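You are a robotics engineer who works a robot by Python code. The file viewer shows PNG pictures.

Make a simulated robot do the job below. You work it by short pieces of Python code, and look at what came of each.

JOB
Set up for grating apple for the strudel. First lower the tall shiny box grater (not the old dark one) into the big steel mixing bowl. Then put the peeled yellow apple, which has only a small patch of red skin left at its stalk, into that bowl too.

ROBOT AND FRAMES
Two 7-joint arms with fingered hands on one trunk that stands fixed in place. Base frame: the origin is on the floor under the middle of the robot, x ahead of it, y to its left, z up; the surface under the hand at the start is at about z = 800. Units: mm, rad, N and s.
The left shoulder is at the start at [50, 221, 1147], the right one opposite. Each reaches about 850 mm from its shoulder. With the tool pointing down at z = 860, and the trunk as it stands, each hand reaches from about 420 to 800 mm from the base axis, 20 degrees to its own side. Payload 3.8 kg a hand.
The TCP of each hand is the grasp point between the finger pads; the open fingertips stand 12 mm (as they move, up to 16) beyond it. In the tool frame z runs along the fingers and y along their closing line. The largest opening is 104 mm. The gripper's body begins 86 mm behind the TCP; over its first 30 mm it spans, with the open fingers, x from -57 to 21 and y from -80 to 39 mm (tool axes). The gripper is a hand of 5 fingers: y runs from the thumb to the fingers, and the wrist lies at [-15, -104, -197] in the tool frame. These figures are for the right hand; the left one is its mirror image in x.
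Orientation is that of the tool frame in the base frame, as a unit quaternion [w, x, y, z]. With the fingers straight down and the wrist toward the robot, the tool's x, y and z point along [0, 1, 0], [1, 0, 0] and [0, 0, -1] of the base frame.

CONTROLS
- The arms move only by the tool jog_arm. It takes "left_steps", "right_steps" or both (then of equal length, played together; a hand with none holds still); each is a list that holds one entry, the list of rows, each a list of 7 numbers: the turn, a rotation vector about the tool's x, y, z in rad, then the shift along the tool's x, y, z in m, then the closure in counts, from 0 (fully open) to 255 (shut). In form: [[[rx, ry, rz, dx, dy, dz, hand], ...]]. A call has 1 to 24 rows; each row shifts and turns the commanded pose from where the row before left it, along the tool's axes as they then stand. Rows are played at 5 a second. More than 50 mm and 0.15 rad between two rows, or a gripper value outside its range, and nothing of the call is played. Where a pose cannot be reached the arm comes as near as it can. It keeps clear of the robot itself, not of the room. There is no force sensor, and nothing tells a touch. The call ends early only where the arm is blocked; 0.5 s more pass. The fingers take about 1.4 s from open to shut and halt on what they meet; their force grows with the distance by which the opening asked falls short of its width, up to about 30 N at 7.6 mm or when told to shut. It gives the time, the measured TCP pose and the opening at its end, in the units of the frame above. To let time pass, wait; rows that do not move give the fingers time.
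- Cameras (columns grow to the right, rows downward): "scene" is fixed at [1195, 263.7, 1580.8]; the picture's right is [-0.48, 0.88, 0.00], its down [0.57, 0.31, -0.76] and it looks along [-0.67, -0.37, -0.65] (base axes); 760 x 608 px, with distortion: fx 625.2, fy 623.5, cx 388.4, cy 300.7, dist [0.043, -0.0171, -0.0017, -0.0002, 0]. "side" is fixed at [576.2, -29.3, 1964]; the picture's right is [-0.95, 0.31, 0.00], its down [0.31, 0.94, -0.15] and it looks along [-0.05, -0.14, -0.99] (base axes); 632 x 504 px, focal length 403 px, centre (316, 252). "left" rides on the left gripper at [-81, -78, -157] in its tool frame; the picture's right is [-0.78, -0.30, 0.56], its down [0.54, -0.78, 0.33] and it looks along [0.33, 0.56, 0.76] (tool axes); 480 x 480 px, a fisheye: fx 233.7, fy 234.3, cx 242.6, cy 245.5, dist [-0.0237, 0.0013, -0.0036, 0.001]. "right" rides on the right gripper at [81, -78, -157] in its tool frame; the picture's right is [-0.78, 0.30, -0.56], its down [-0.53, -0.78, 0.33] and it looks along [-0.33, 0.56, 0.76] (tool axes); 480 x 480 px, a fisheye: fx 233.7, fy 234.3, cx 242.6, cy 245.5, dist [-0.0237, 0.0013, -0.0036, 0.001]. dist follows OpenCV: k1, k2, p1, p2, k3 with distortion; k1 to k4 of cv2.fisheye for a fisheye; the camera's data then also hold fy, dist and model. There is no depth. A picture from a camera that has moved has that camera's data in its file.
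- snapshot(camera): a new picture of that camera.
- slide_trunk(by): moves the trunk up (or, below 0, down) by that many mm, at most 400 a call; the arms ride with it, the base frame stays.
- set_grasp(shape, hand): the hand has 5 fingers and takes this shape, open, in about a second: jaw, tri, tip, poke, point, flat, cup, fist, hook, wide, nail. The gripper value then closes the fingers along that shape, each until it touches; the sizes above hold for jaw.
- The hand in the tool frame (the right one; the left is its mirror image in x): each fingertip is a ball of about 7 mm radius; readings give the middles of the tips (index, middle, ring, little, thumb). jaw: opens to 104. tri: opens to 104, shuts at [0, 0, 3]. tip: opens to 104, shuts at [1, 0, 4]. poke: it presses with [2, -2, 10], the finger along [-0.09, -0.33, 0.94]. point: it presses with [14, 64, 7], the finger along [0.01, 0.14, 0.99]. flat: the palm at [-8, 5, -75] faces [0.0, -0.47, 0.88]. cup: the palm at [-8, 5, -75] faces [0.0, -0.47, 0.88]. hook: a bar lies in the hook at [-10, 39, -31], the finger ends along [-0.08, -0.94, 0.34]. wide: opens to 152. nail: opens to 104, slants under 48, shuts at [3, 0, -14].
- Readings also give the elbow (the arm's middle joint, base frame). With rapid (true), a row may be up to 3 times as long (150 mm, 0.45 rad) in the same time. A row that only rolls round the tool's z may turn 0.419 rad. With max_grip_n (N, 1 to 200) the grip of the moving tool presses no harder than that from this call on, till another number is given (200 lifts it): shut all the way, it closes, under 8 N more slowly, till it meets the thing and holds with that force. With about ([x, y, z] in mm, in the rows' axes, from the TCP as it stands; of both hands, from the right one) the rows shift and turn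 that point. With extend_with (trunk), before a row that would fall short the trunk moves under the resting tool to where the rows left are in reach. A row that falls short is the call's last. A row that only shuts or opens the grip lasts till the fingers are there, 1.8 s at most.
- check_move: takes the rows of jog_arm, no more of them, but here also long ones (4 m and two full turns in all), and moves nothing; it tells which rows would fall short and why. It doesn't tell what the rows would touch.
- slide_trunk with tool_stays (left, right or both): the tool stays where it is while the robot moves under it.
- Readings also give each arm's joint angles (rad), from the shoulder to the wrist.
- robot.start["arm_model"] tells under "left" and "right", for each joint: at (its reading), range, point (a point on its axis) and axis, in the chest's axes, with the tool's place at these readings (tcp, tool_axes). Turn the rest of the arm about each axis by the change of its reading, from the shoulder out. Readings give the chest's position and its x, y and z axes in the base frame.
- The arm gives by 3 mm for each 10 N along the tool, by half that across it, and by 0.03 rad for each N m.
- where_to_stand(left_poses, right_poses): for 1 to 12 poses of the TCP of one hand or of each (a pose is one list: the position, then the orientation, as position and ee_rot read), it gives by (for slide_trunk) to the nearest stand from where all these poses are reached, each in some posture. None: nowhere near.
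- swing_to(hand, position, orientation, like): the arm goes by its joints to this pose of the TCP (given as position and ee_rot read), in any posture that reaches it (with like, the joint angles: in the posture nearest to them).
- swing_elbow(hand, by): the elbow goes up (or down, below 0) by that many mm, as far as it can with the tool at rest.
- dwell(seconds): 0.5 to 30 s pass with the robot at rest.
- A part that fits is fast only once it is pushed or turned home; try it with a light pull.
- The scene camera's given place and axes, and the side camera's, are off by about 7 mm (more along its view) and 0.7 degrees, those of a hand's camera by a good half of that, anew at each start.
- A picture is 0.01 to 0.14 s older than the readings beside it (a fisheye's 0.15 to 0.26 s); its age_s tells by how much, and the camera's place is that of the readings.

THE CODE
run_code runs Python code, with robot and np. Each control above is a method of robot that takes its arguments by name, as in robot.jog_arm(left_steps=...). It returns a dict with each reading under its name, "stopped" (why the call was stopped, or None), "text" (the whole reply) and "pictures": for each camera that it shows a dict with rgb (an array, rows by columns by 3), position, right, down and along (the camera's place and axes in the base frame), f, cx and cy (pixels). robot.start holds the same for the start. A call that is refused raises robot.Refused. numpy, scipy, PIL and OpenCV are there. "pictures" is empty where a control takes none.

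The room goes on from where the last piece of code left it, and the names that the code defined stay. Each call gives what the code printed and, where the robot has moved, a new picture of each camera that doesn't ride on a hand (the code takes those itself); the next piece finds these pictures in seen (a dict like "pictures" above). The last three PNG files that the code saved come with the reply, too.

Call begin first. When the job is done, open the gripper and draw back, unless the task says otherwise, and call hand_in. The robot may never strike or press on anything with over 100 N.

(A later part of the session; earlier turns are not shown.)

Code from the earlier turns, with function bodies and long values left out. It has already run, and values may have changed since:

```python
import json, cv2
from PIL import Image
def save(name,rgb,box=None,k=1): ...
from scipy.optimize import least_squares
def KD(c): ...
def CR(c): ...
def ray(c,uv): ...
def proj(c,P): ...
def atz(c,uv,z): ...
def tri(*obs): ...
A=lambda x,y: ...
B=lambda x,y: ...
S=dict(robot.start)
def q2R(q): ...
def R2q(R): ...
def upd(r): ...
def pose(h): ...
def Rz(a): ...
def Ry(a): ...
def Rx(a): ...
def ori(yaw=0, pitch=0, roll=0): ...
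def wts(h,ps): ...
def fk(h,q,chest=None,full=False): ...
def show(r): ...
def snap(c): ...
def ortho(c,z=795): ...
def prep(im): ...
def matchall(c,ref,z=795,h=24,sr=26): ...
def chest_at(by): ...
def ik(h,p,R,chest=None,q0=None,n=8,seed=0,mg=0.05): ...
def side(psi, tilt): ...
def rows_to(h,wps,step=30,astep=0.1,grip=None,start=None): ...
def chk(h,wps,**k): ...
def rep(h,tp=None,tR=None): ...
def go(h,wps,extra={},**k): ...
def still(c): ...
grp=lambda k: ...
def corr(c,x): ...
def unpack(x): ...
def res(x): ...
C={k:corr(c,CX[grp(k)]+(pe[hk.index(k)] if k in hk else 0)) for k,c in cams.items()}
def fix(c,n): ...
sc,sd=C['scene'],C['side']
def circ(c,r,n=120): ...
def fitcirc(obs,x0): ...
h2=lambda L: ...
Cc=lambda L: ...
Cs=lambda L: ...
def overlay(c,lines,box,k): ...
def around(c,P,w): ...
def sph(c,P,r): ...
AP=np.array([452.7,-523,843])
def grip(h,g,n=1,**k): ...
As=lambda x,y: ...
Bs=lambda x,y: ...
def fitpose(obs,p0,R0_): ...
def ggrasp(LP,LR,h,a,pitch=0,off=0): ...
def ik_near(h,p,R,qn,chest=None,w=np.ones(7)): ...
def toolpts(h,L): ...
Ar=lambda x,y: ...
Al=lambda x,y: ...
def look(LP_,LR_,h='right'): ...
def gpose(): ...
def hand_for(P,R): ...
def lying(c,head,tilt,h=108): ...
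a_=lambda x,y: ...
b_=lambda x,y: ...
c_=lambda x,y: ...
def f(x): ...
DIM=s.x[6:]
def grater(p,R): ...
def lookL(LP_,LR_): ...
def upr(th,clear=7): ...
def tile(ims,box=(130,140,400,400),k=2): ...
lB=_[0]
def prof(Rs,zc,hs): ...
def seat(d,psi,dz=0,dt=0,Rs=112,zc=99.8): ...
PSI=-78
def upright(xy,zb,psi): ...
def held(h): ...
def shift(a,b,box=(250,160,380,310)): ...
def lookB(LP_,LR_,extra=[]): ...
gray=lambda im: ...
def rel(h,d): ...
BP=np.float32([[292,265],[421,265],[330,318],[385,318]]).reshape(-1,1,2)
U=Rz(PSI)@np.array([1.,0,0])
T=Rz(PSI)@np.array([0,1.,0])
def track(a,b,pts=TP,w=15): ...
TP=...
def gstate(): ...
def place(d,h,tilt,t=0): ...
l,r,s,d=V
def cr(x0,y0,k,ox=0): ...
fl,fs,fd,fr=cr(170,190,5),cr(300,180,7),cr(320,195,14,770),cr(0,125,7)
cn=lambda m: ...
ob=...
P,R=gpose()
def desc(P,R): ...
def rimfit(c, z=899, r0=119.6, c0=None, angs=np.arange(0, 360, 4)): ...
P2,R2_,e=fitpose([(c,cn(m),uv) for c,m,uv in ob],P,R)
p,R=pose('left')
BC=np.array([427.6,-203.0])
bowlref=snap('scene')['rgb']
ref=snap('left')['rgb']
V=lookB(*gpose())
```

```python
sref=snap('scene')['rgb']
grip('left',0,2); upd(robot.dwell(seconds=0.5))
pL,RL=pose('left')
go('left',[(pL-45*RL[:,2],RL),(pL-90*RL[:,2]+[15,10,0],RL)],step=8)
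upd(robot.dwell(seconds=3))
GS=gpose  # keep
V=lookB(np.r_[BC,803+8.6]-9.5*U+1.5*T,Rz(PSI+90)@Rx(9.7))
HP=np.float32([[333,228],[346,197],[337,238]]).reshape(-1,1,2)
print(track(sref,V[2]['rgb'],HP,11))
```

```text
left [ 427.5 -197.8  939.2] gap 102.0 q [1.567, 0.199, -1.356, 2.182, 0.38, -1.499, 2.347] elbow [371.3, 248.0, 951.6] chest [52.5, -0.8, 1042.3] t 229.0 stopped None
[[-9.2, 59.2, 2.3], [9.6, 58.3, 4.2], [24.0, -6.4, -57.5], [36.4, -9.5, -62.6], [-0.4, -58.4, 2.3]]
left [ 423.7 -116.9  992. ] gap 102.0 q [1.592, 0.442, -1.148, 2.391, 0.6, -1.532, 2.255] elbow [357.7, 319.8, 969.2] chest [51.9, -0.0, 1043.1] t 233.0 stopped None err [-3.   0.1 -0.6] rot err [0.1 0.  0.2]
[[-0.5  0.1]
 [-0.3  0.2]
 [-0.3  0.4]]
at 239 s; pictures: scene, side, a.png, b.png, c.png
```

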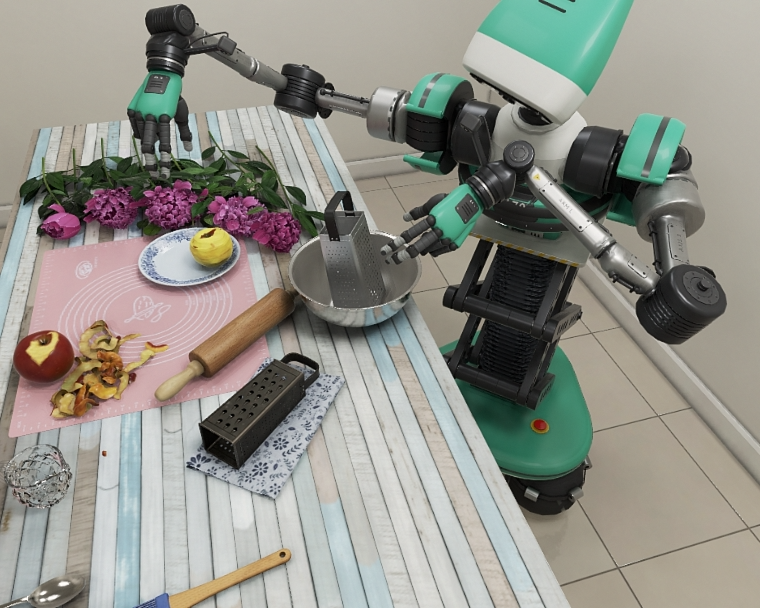

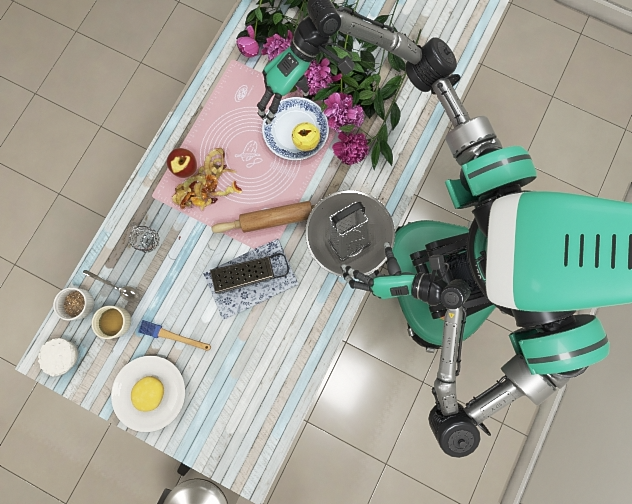

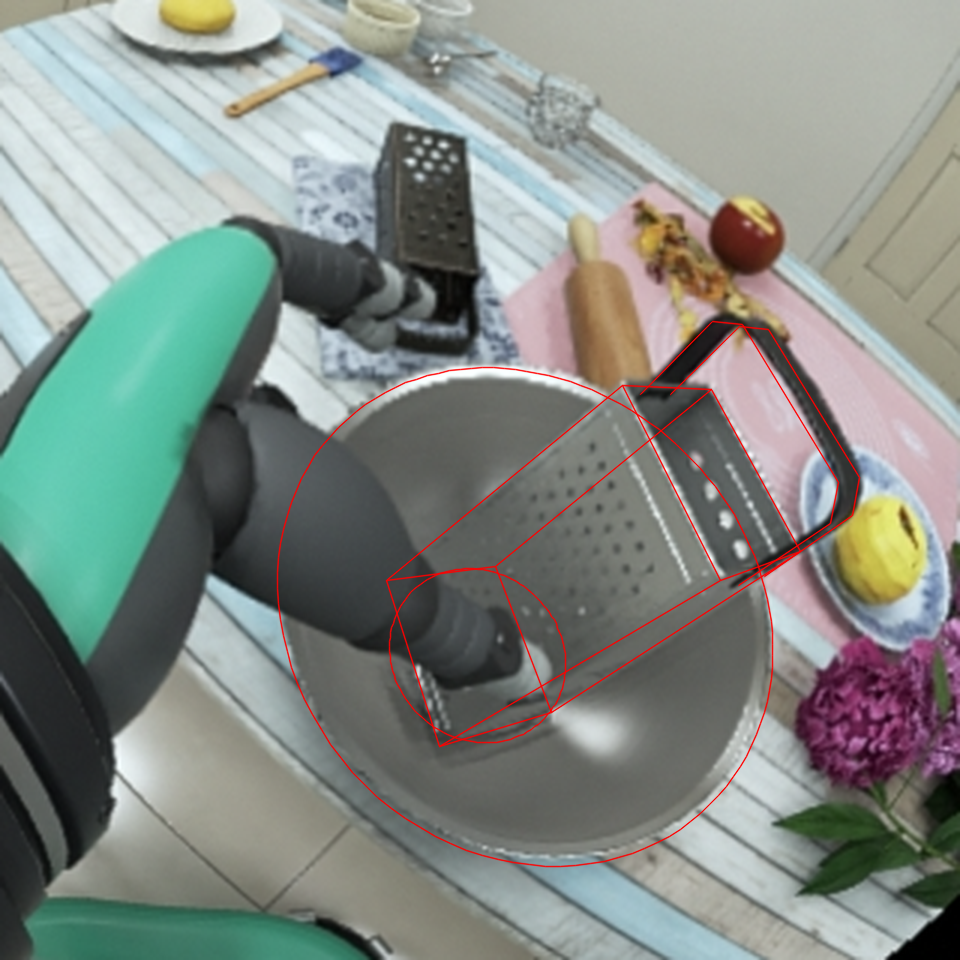

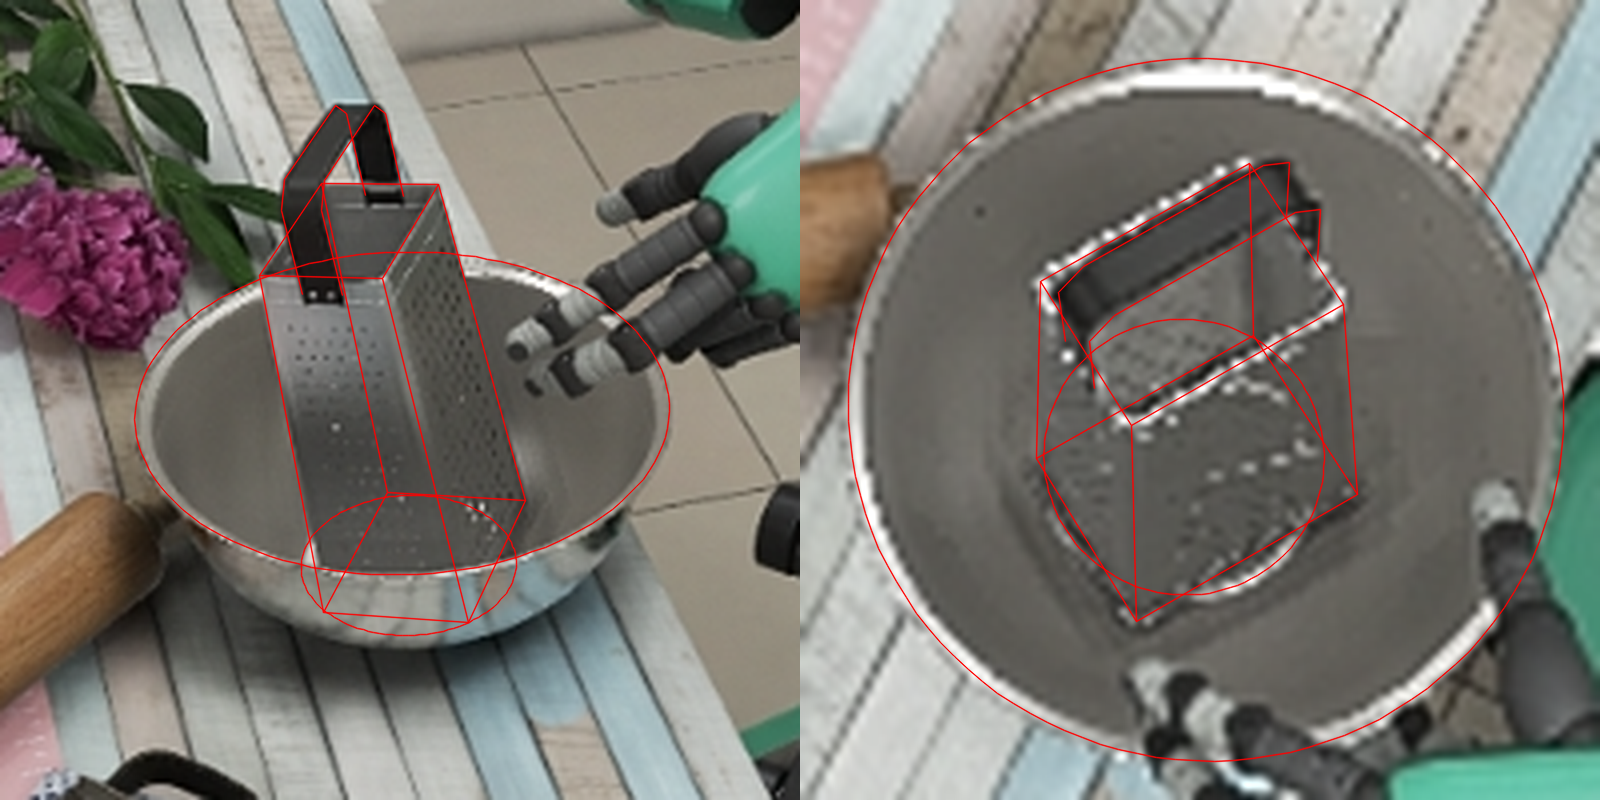

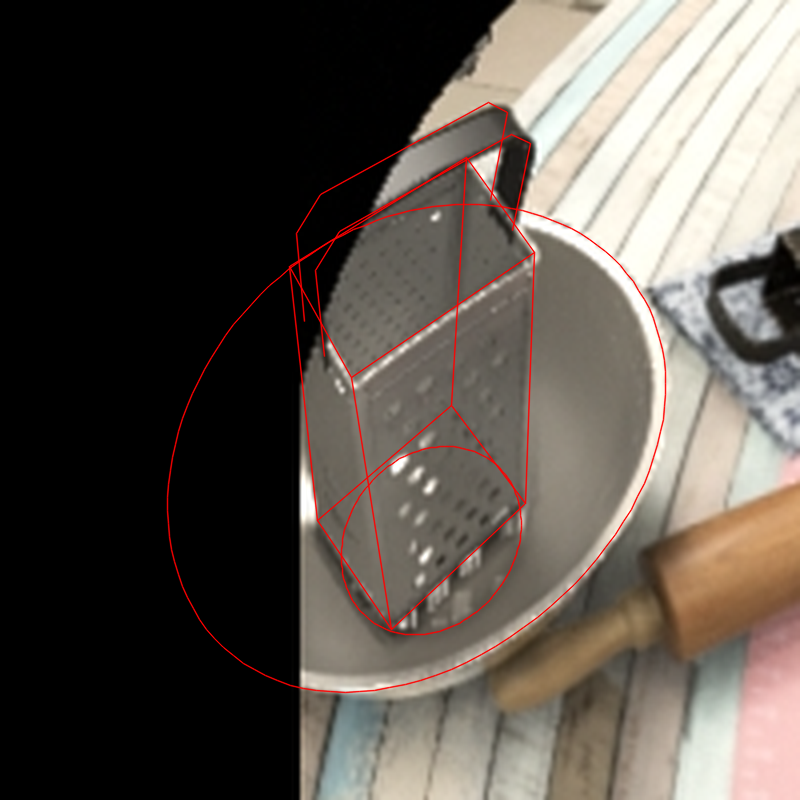

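```python
GSP,GSR=np.r_[BC,803+8.6]-9.5*U+1.5*T,Rz(PSI+90)@Rx(9.8)
W=[((455,-530,960),ori(0,0))]
r=chk('right',W+[((453,-523,848),ori(0,0))],step=20)
if 'every row is in reach' in r['text']: go('right',W,step=20)
r5=fix(still('right'),'right'); l5=fix(snap('left'),'left')
views={'scene':sc,'side':sd,'R3':C['R3'],'r5':r5,'l5':l5,'lB':lB}
def amask(c):
    im=np.ascontiguousarray(c['rgb']).astype(np.uint8); im=cv2.resize(im,None,fx=4,fy=4,interpolation=cv2.INTER_CUBIC)
    lab=cv2.cvtColor(im,cv2.COLOR_RGB2LAB).astype(float); m=(lab[...,2]-128>24).astype(np.uint8)
    uv=(proj(c,AP)[0]+.5)*4; rr=np.linalg.norm(proj(c,sph(c,AP,48))-proj(c,AP),axis=1).max()*4
    yy,xx=np.mgrid[:m.shape[0],:m.shape[1]]; m&=(np.hypot(xx-uv[0],yy-uv[1])<rr).astype(np.uint8)
    cs,_=cv2.findContours(m,cv2.RETR_EXTERNAL,cv2.CHAIN_APPROX_NONE); return cv2.convexHull(max(cs,key=cv2.contourArea))[:,0]
H={k:amask(c) for k,c in views.items()}
g=np.mgrid[-50:51:1.5,-50:51:1.5,-50:51:1.5].reshape(3,-1).T+AP; keep=np.ones(len(g),bool)
for k,c in views.items():
    m=np.zeros((c['rgb'].shape[0]*4,c['rgb'].shape[1]*4),np.uint8); cv2.fillConvexPoly(m,H[k],1)
    uv=np.clip(np.round((proj(c,g)+.5)*4-.5).astype(int),0,[m.shape[1]-1,m.shape[0]-1]); keep&=m[uv[:,1],uv[:,0]]>0
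    rays=np.array([ray(c,(q+.5)/4-.5)[1] for q in H[k]]); 
vh=g[keep]; print(vh.mean(0),vh.min(0),vh.max(0))
for a in range(0,180,30): dd=vh@(Rz(a)@[1,0,0]); print(a,round(np.ptp(dd)+1,1),end='; ')
ims=[]
for k,c in views.items():
    w=int(np.linalg.norm(proj(c,sph(c,AP,60))-proj(c,AP),axis=1).max()); b=around(c,AP,w)
    im=overlay(c,[sph(c,AP,40)],b,8); cv2.polylines(im,[((H[k]/4-np.array(b[:2]))*8).astype(np.int32)],True,(0,0,255),1); ims.append(cv2.resize(im,(480,480)))
save('a.png',np.vstack([np.hstack(ims[:3]),np.hstack(ims[3:])])); save('b.png',r5['rgb'],None,2)
```

```text
12 every row is in reach
right fingertips at the last pose, as now bent (base frame): [[512.0, -515.0, 844.0], [512.0, -533.0, 843.0], [446.0, -549.0, 902.0], [444.0, -560.0, 909.0], [394.0, -524.0, 846.0]]
right [ 454.7 -530.8  959.5] gap 97.2 q [1.812, 1.829, -1.178, 1.785, 1.679, -1.265, -0.026] elbow [47.5, -511.1, 1046.6] chest [52.0, -0.1, 1043.0] t 243.1 stopped None err [-0.3 -0.8 -0.5] rot err [ 0.2 -0.1  0.1]
[ 453.03 -524.3   845.3 ] [ 413.2 -567.   796. ] [ 494.2 -483.   890.5]
0 82.0; 30 82.9; 60 80.1; 90 85.0; 120 85.8; 150 82.7;
at 245 s; pictures: scene, side, a.png, b.png
```

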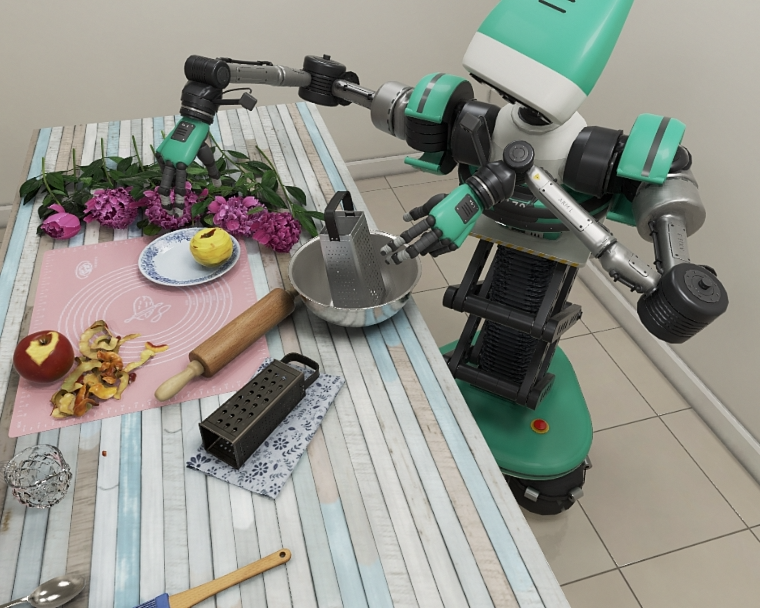

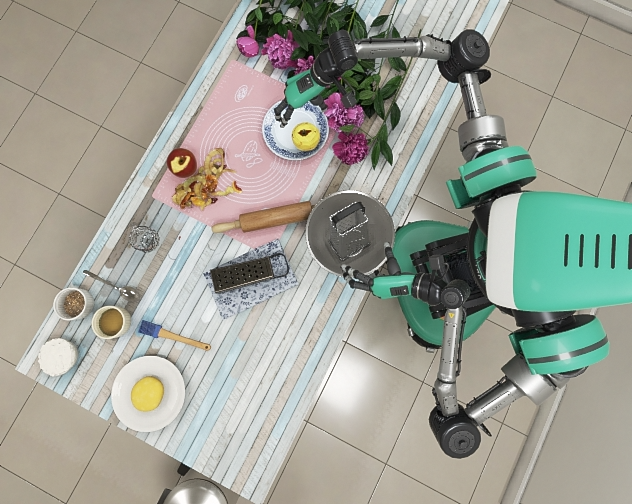

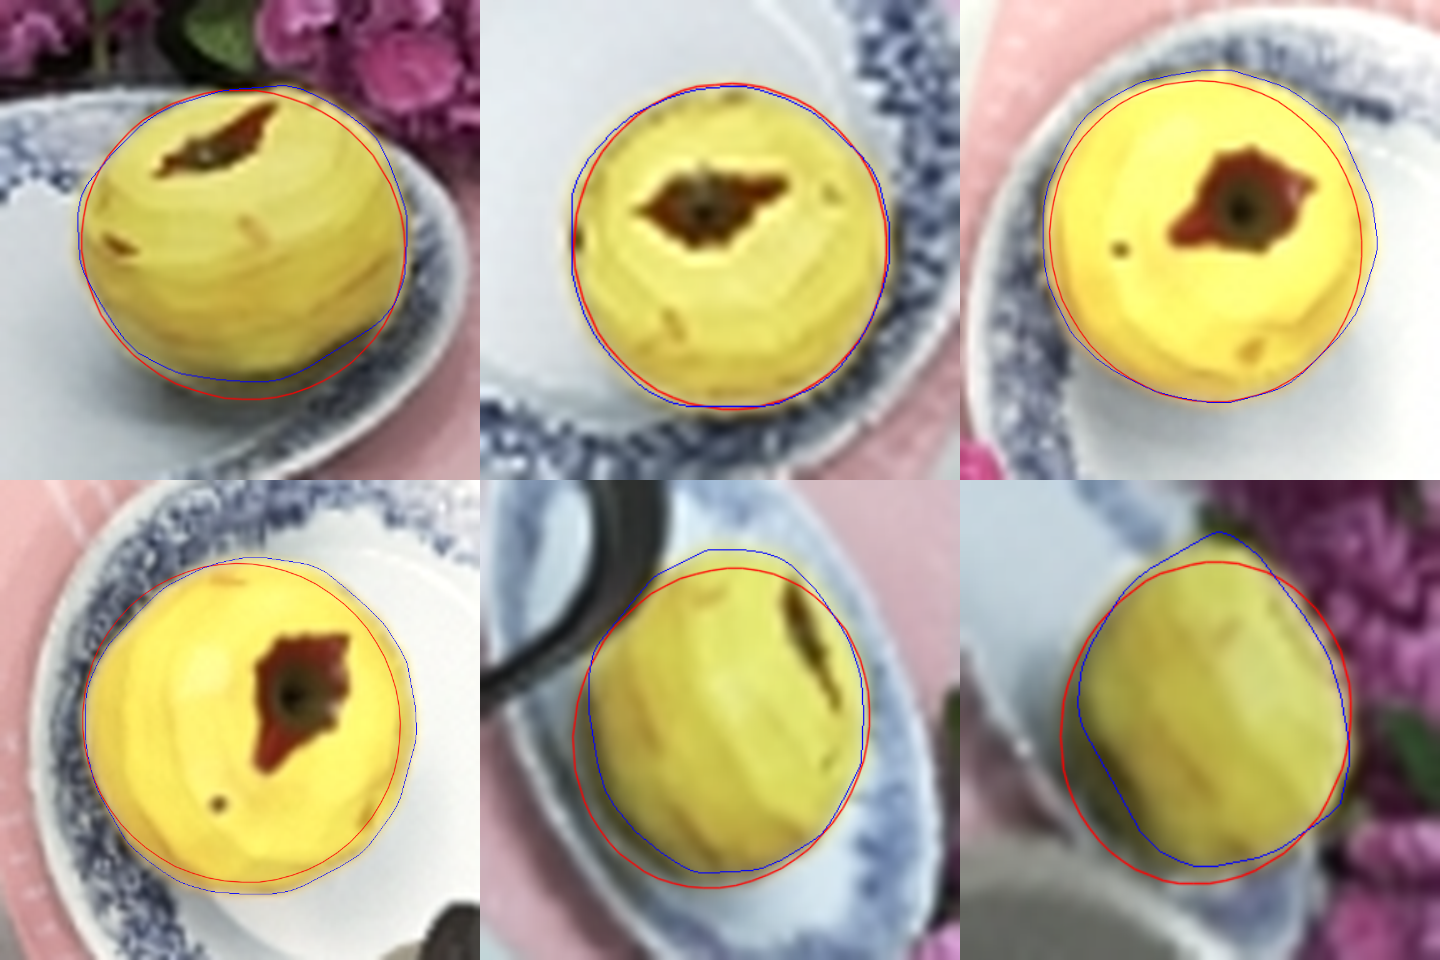

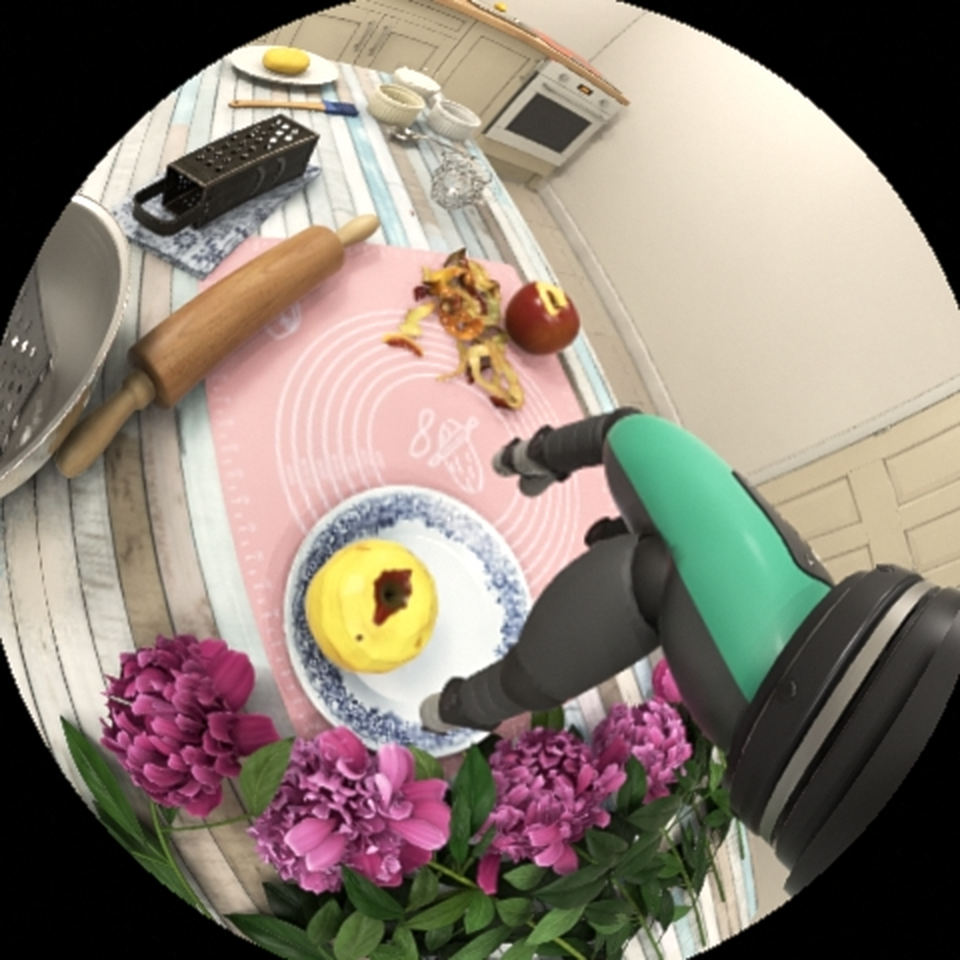

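```python
AP=np.array([453.7,-524.5,845])
pl=fitcirc([(sc,Cc([(65,258),(240,130),(423,212),(215,337),(120,315),(370,292)])),(sd,Cs([(62,243),(232,85),(397,243),(232,402)])),(r5,h2([(284,615),(400,486),(440,757),(310,535),(330,725)]))],[478,-560,825,88]); print(pl)
for z in (840,870): print([atz(r5,uv,z).round() for uv in h2([(345,728),(400,745),(275,740),(250,660)])])
Ra=ori(-3,0)
go('right',[(AP+[0,0,50],Ra),(AP+[0,0,28],Ra)],step=12)
def lookA(Pa,extra=[]):
    r=fix(still('right'),'right'); l=fix(snap('left'),'left'); s=fix(snap('scene'),'scene')
    save('a.png',overlay(r,[sph(r,Pa,41)]+extra,(80,150,360,430),3))
    save('b.png',np.hstack([overlay(s,[sph(s,Pa,41)]+extra,around(s,Pa+[0,0,30],80),5),overlay(l,[sph(l,Pa,41)]+extra,around(l,Pa+[0,0,20],50),8)])); return r,l,s
_=lookA(AP)
```

```text
(array([ 468.8, -569.2,  818.9,  100.3]), np.float64(3.5))
[array([ 376., -541.,  840.]), array([ 379., -578.,  840.]), array([ 351., -505.,  840.]), array([ 388., -473.,  840.])]
[array([ 376., -531.,  870.]), array([ 379., -564.,  870.]), array([ 354., -499.,  870.]), array([ 386., -471.,  870.])]
right [ 453.9 -524.2  872.9] gap 97.2 q [1.714, 1.915, -1.342, 1.915, 1.595, -0.995, 0.077] elbow [20.5, -506.1, 1045.1] chest [53.6, -0.0, 1040.1] t 249.1 stopped None err [ 0.2  0.3 -0.1] rot err [-0.4  0.1 -0.2]
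at 251 s; pictures: scene, side, a.png, b.png
```

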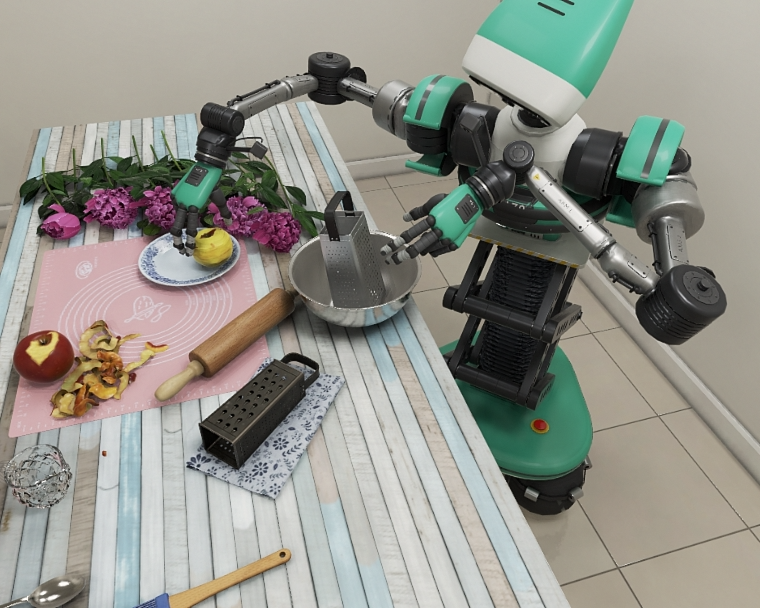

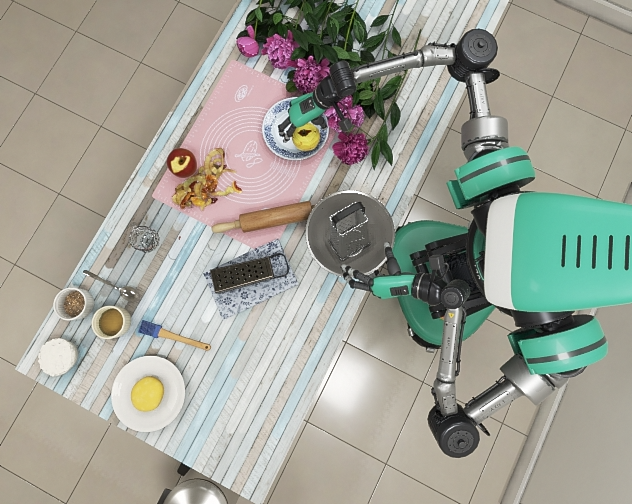

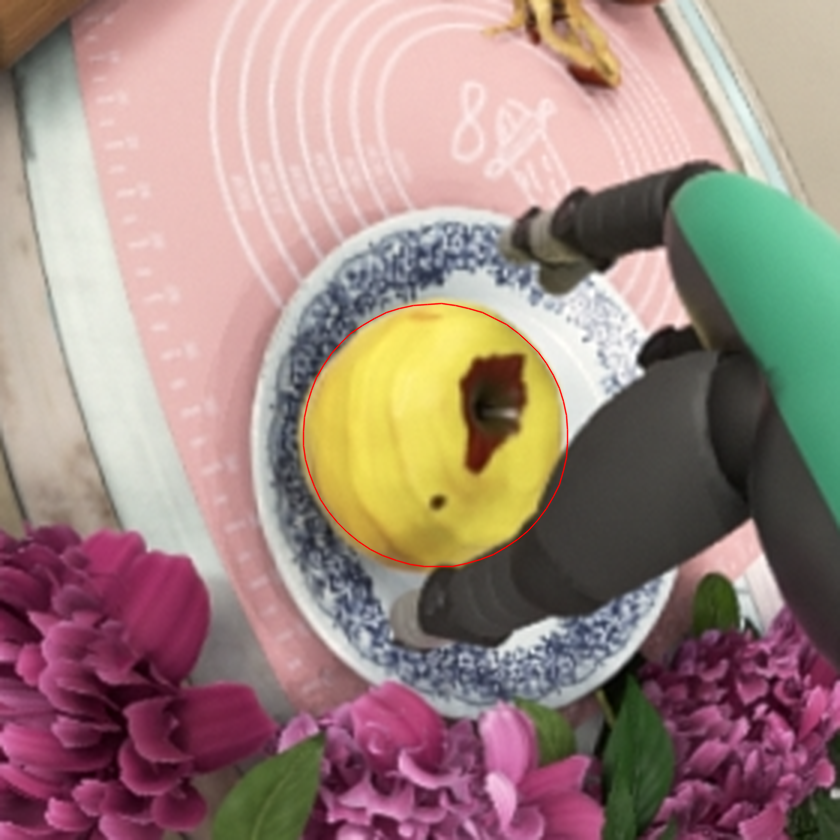

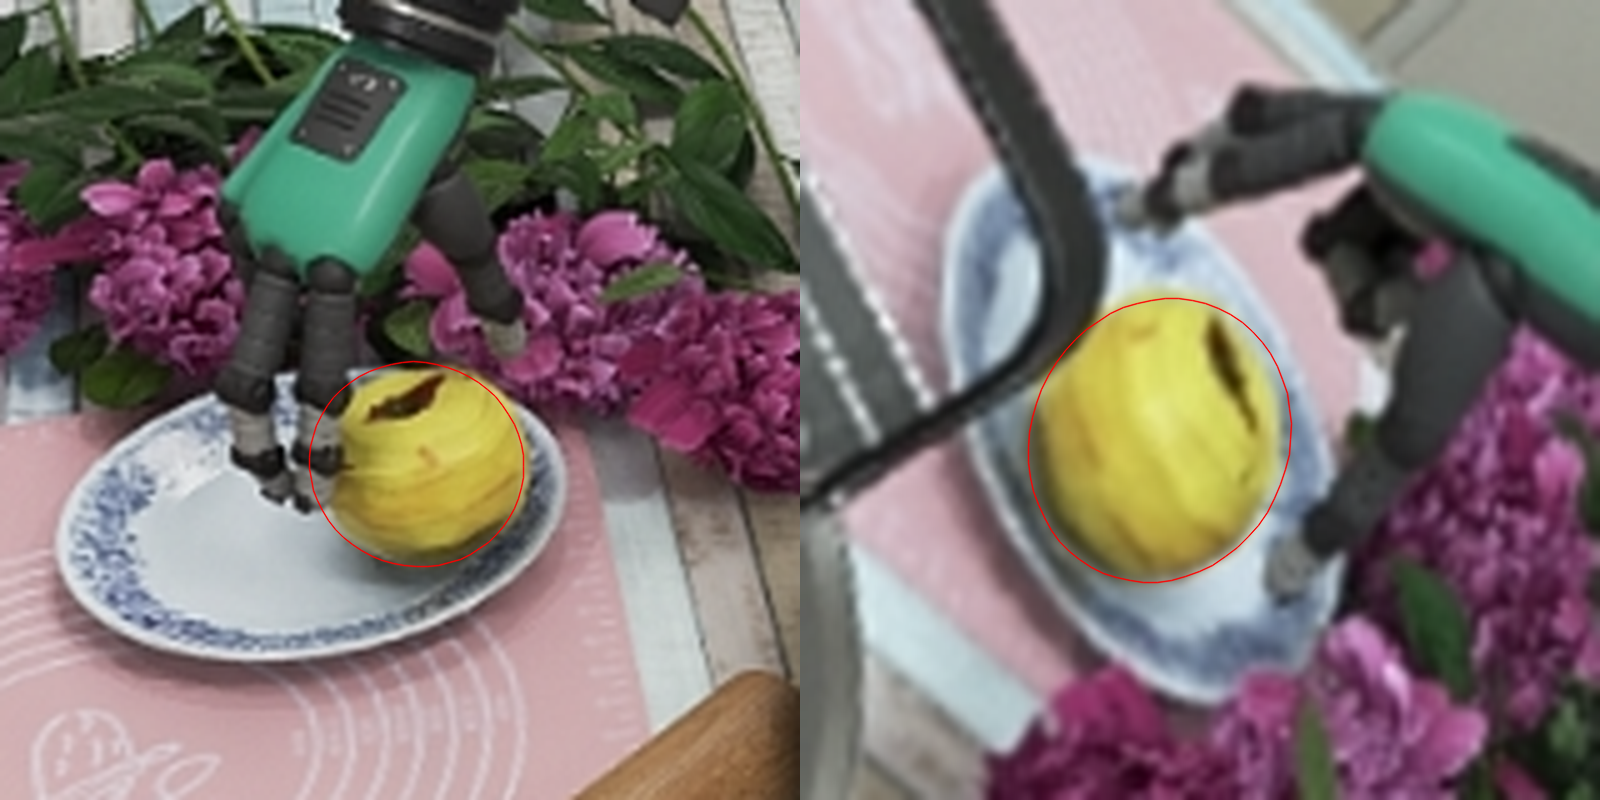

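```python
tp=AP+[0.5,0,1.5]
go('right',[(tp,Ra)],step=7)
if np.linalg.norm(pose('right')[0]-tp)>2: go('right',[(tp,Ra)])
grip('right',40,2); grip('right',255,1); upd(robot.dwell(seconds=1)); print(held('right'),S['right_fingertips'])
a0=snap('right')['rgb']
p,R=pose('right'); a_p=R.T@(AP-p)
go('right',[(p+[0,0,12],R)],step=4)
ims=[a0]
for i in range(2):
    upd(robot.dwell(seconds=3)); ims.append(snap('right')['rgb']); print(held('right'),S['right_fingertips'])
def apos():
    p,R=pose('right'); return p+R@a_p
_=lookA(apos()); save('c.png',tile(ims,(160,200,330,380)),None,3)
```

```text
right [ 454.8 -525.8  845.6] gap 97.2 q [1.682, 1.915, -1.396, 1.909, 1.59, -0.916, 0.068] elbow [25.2, -505.4, 1047.0] chest [53.6, -0.0, 1040.1] t 254.8 stopped None err [ 0.6 -1.3 -0.9] rot err [ 0.1  0.4 -0.2]
right [ 454.6 -525.9  846.1] gap 89.7 q [1.682, 1.915, -1.396, 1.909, 1.59, -0.916, 0.068] elbow [21.1, -506.1, 1046.6] chest [53.5, -0.0, 1040.1] t 256.4 stopped None
[[8.8, 49.7, 4.9], [-8.9, 48.4, 4.4], [-24.3, -6.3, -59.3], [-36.2, -7.8, -65.2], [0.0, -45.3, 5.2]]
right [ 454.2 -527.2  846.2] gap 80.6 q [1.682, 1.913, -1.393, 1.908, 1.59, -0.92, 0.068] elbow [23.0, -503.4, 1041.6] chest [53.9, -0.2, 1040.1] t 257.8 stopped None
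[[8.3, 46.4, 4.4], [-8.8, 45.5, 5.0], [-24.7, -5.2, -65.6], [-37.2, -4.6, -71.1], [-0.3, -41.9, 4.2]]
73.55 [[8.3, 46.4, 4.4], [-8.8, 45.5, 5.0], [-24.7, -5.2, -65.6], [-37.2, -4.6, -71.1], [-0.3, -41.9, 4.2]]
right [ 456.  -524.4  856.5] gap 80.5 q [1.688, 1.913, -1.365, 1.909, 1.597, -0.951, 0.072] elbow [20.8, -506.6, 1045.4] chest [53.8, -0.2, 1040.1] t 260.3 stopped None err [ 1.8  2.8 -1.6] rot err [-0.  -0.2  0.1]
73.55 [[8.3, 46.4, 4.4], [-8.8, 45.5, 5.0], [-24.7, -5.2, -65.6], [-37.2, -4.6, -71.1], [-0.3, -41.9, 4.2]]
73.55 [[8.3, 46.4, 4.4], [-8.8, 45.5, 5.0], [-24.7, -5.2, -65.6], [-37.2, -4.6, -71.1], [-0.3, -41.9, 4.2]]
at 267 s; pictures: scene, side, a.png, b.png, c.png
```

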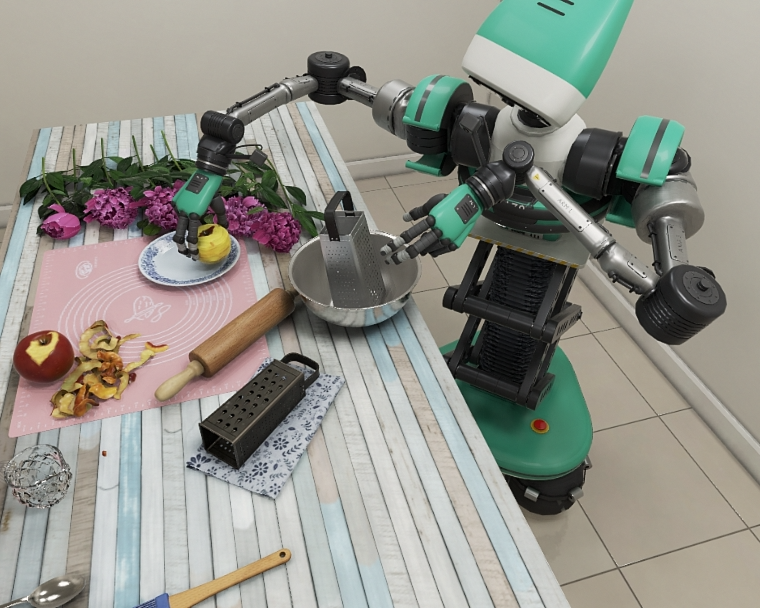

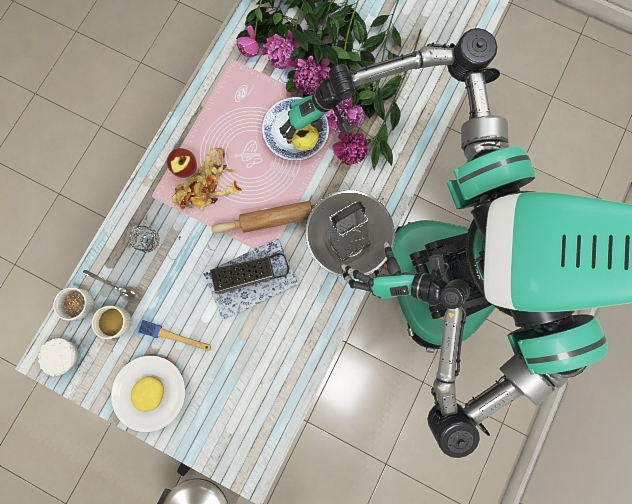

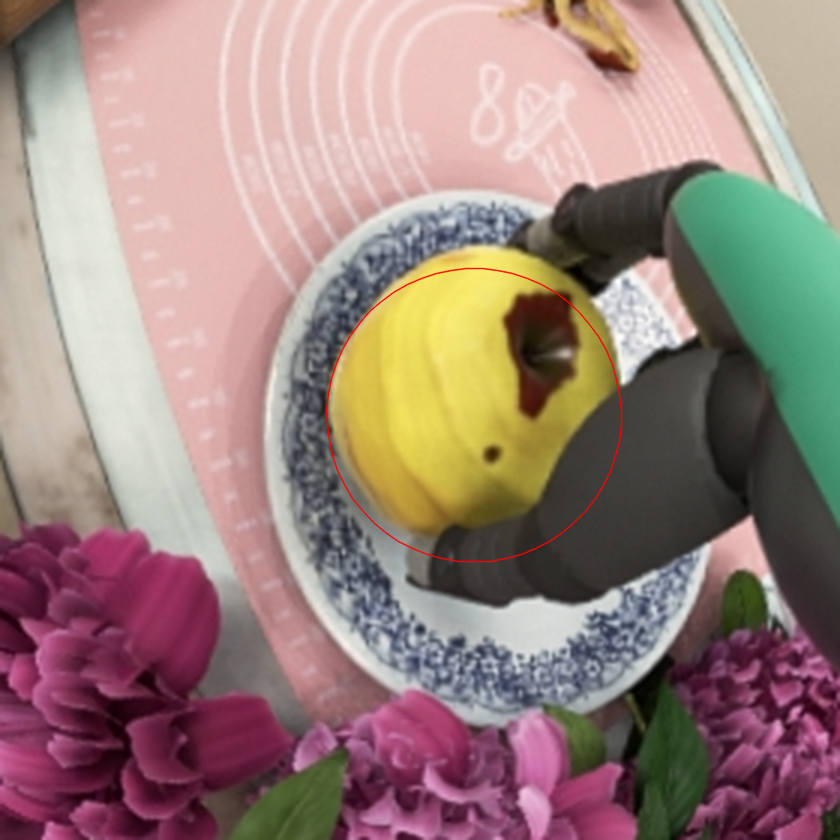

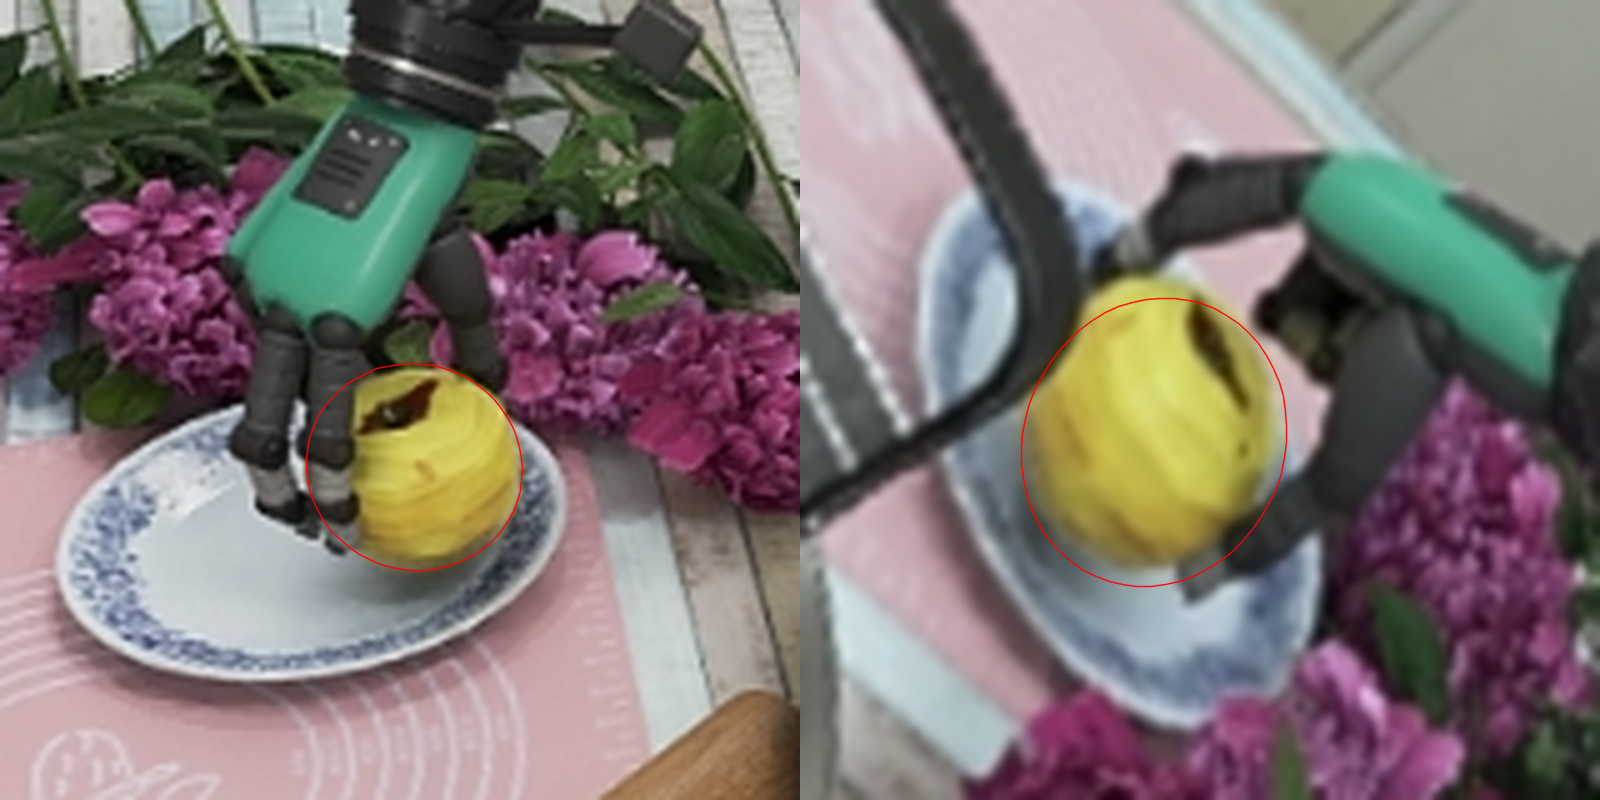

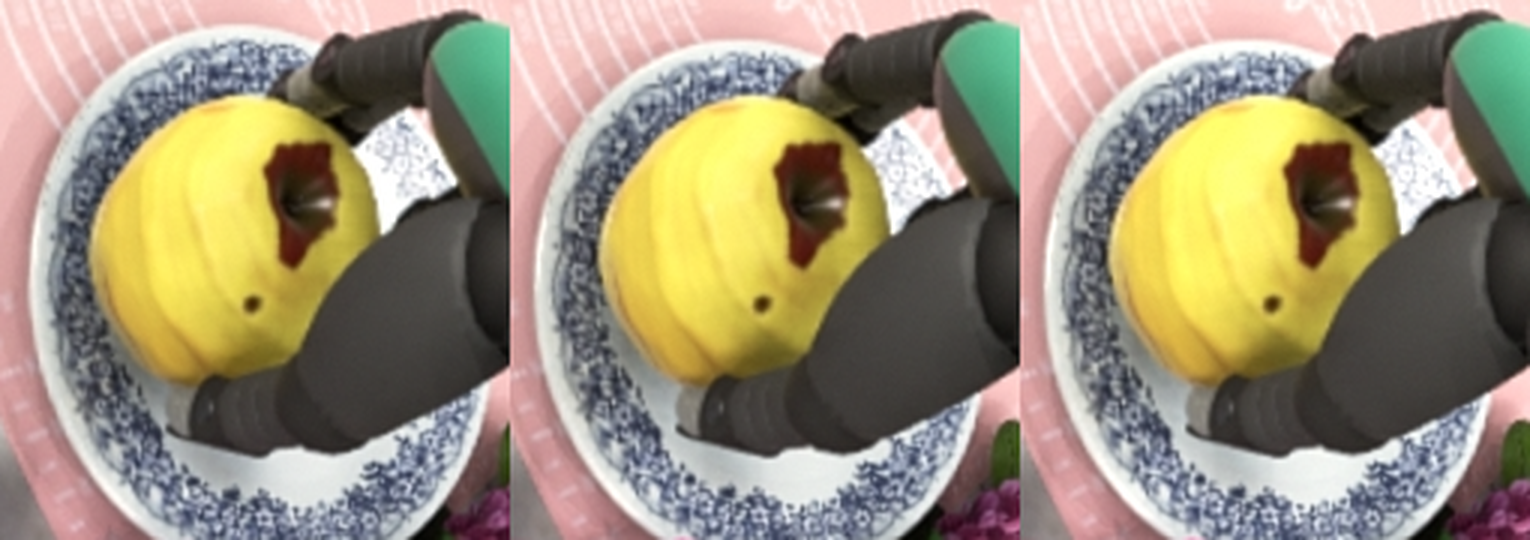

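```python
a_p=a_p+np.array([0,4.5,0])
pg,Rg=ggrasp(GSP,GSR,127,28,0,12); print(pg,pL)
W=[(pg-50*Rg[:,2],Rg),(pg,Rg)]
r=chk('left',W,step=10)
if 'every row is in reach' in r['text']:
    go('left',W[:1],step=10,extra={'max_grip_n':200}); go('left',W[1:],step=8)
    if np.linalg.norm(pose('left')[0]-pg)>1.5: go('left',W[1:])
    grip('left',40,2); upd(robot.dwell(seconds=0.5)); print(S['left_fingertips'])
    V=lookB(GSP,GSR)
```

```text
[ 429.13 -202.97  938.79] [ 427.5 -197.8  939.3]
12 every row is in reach
left fingertips at the last pose, as now bent (base frame): [[488.0, -197.0, 946.0], [485.0, -188.0, 931.0], [410.0, -146.0, 954.0], [406.0, -134.0, 950.0], [372.0, -216.0, 939.0]]
left [ 420.9 -163.6  971.2] gap 102.0 q [1.609, 0.272, -1.246, 2.274, 0.527, -1.564, 2.304] elbow [374.6, 271.7, 969.6] chest [51.8, 0.1, 1042.7] t 268.6 stopped None err [-0.   0.7  1.8] rot err [-0.2  0.2  0.2]
left [ 429.  -204.1  940.1] gap 102.0 q [1.587, 0.173, -1.354, 2.145, 0.414, -1.503, 2.334] elbow [373.9, 242.6, 962.6] chest [51.7, 0.1, 1043.0] t 270.6 stopped None err [-0.1 -1.1  1.3] rot err [ 0.  -0.4  0. ]
left [ 429.9 -203.   935.7] gap 102.0 q [1.578, 0.18, -1.353, 2.152, 0.414, -1.499, 2.337] elbow [373.1, 243.8, 958.3] chest [51.7, 0.1, 1043.0] t 271.1 stopped None err [ 0.8 -0.  -3.1] rot err [-0.3  0.2 -0. ]
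left [ 429.5 -202.9  936.2] gap 91.0 q [1.578, 0.18, -1.353, 2.152, 0.415, -1.501, 2.337] elbow [373.1, 243.8, 958.3] chest [51.4, 0.1, 1043.1] t 272.2 stopped None
[[-9.1, 53.7, 3.1], [8.6, 49.0, 4.1], [25.3, -7.2, -57.0], [36.5, -8.7, -62.1], [0.5, -48.3, 3.9]]
[[-9.1, 53.7, 3.1], [8.6, 49.0, 4.1], [25.2, -6.4, -62.2], [35.6, -8.2, -66.7], [-0.2, -49.0, 3.8]]
at 273 s; pictures: scene, side, a.png, b.png, c.png
```

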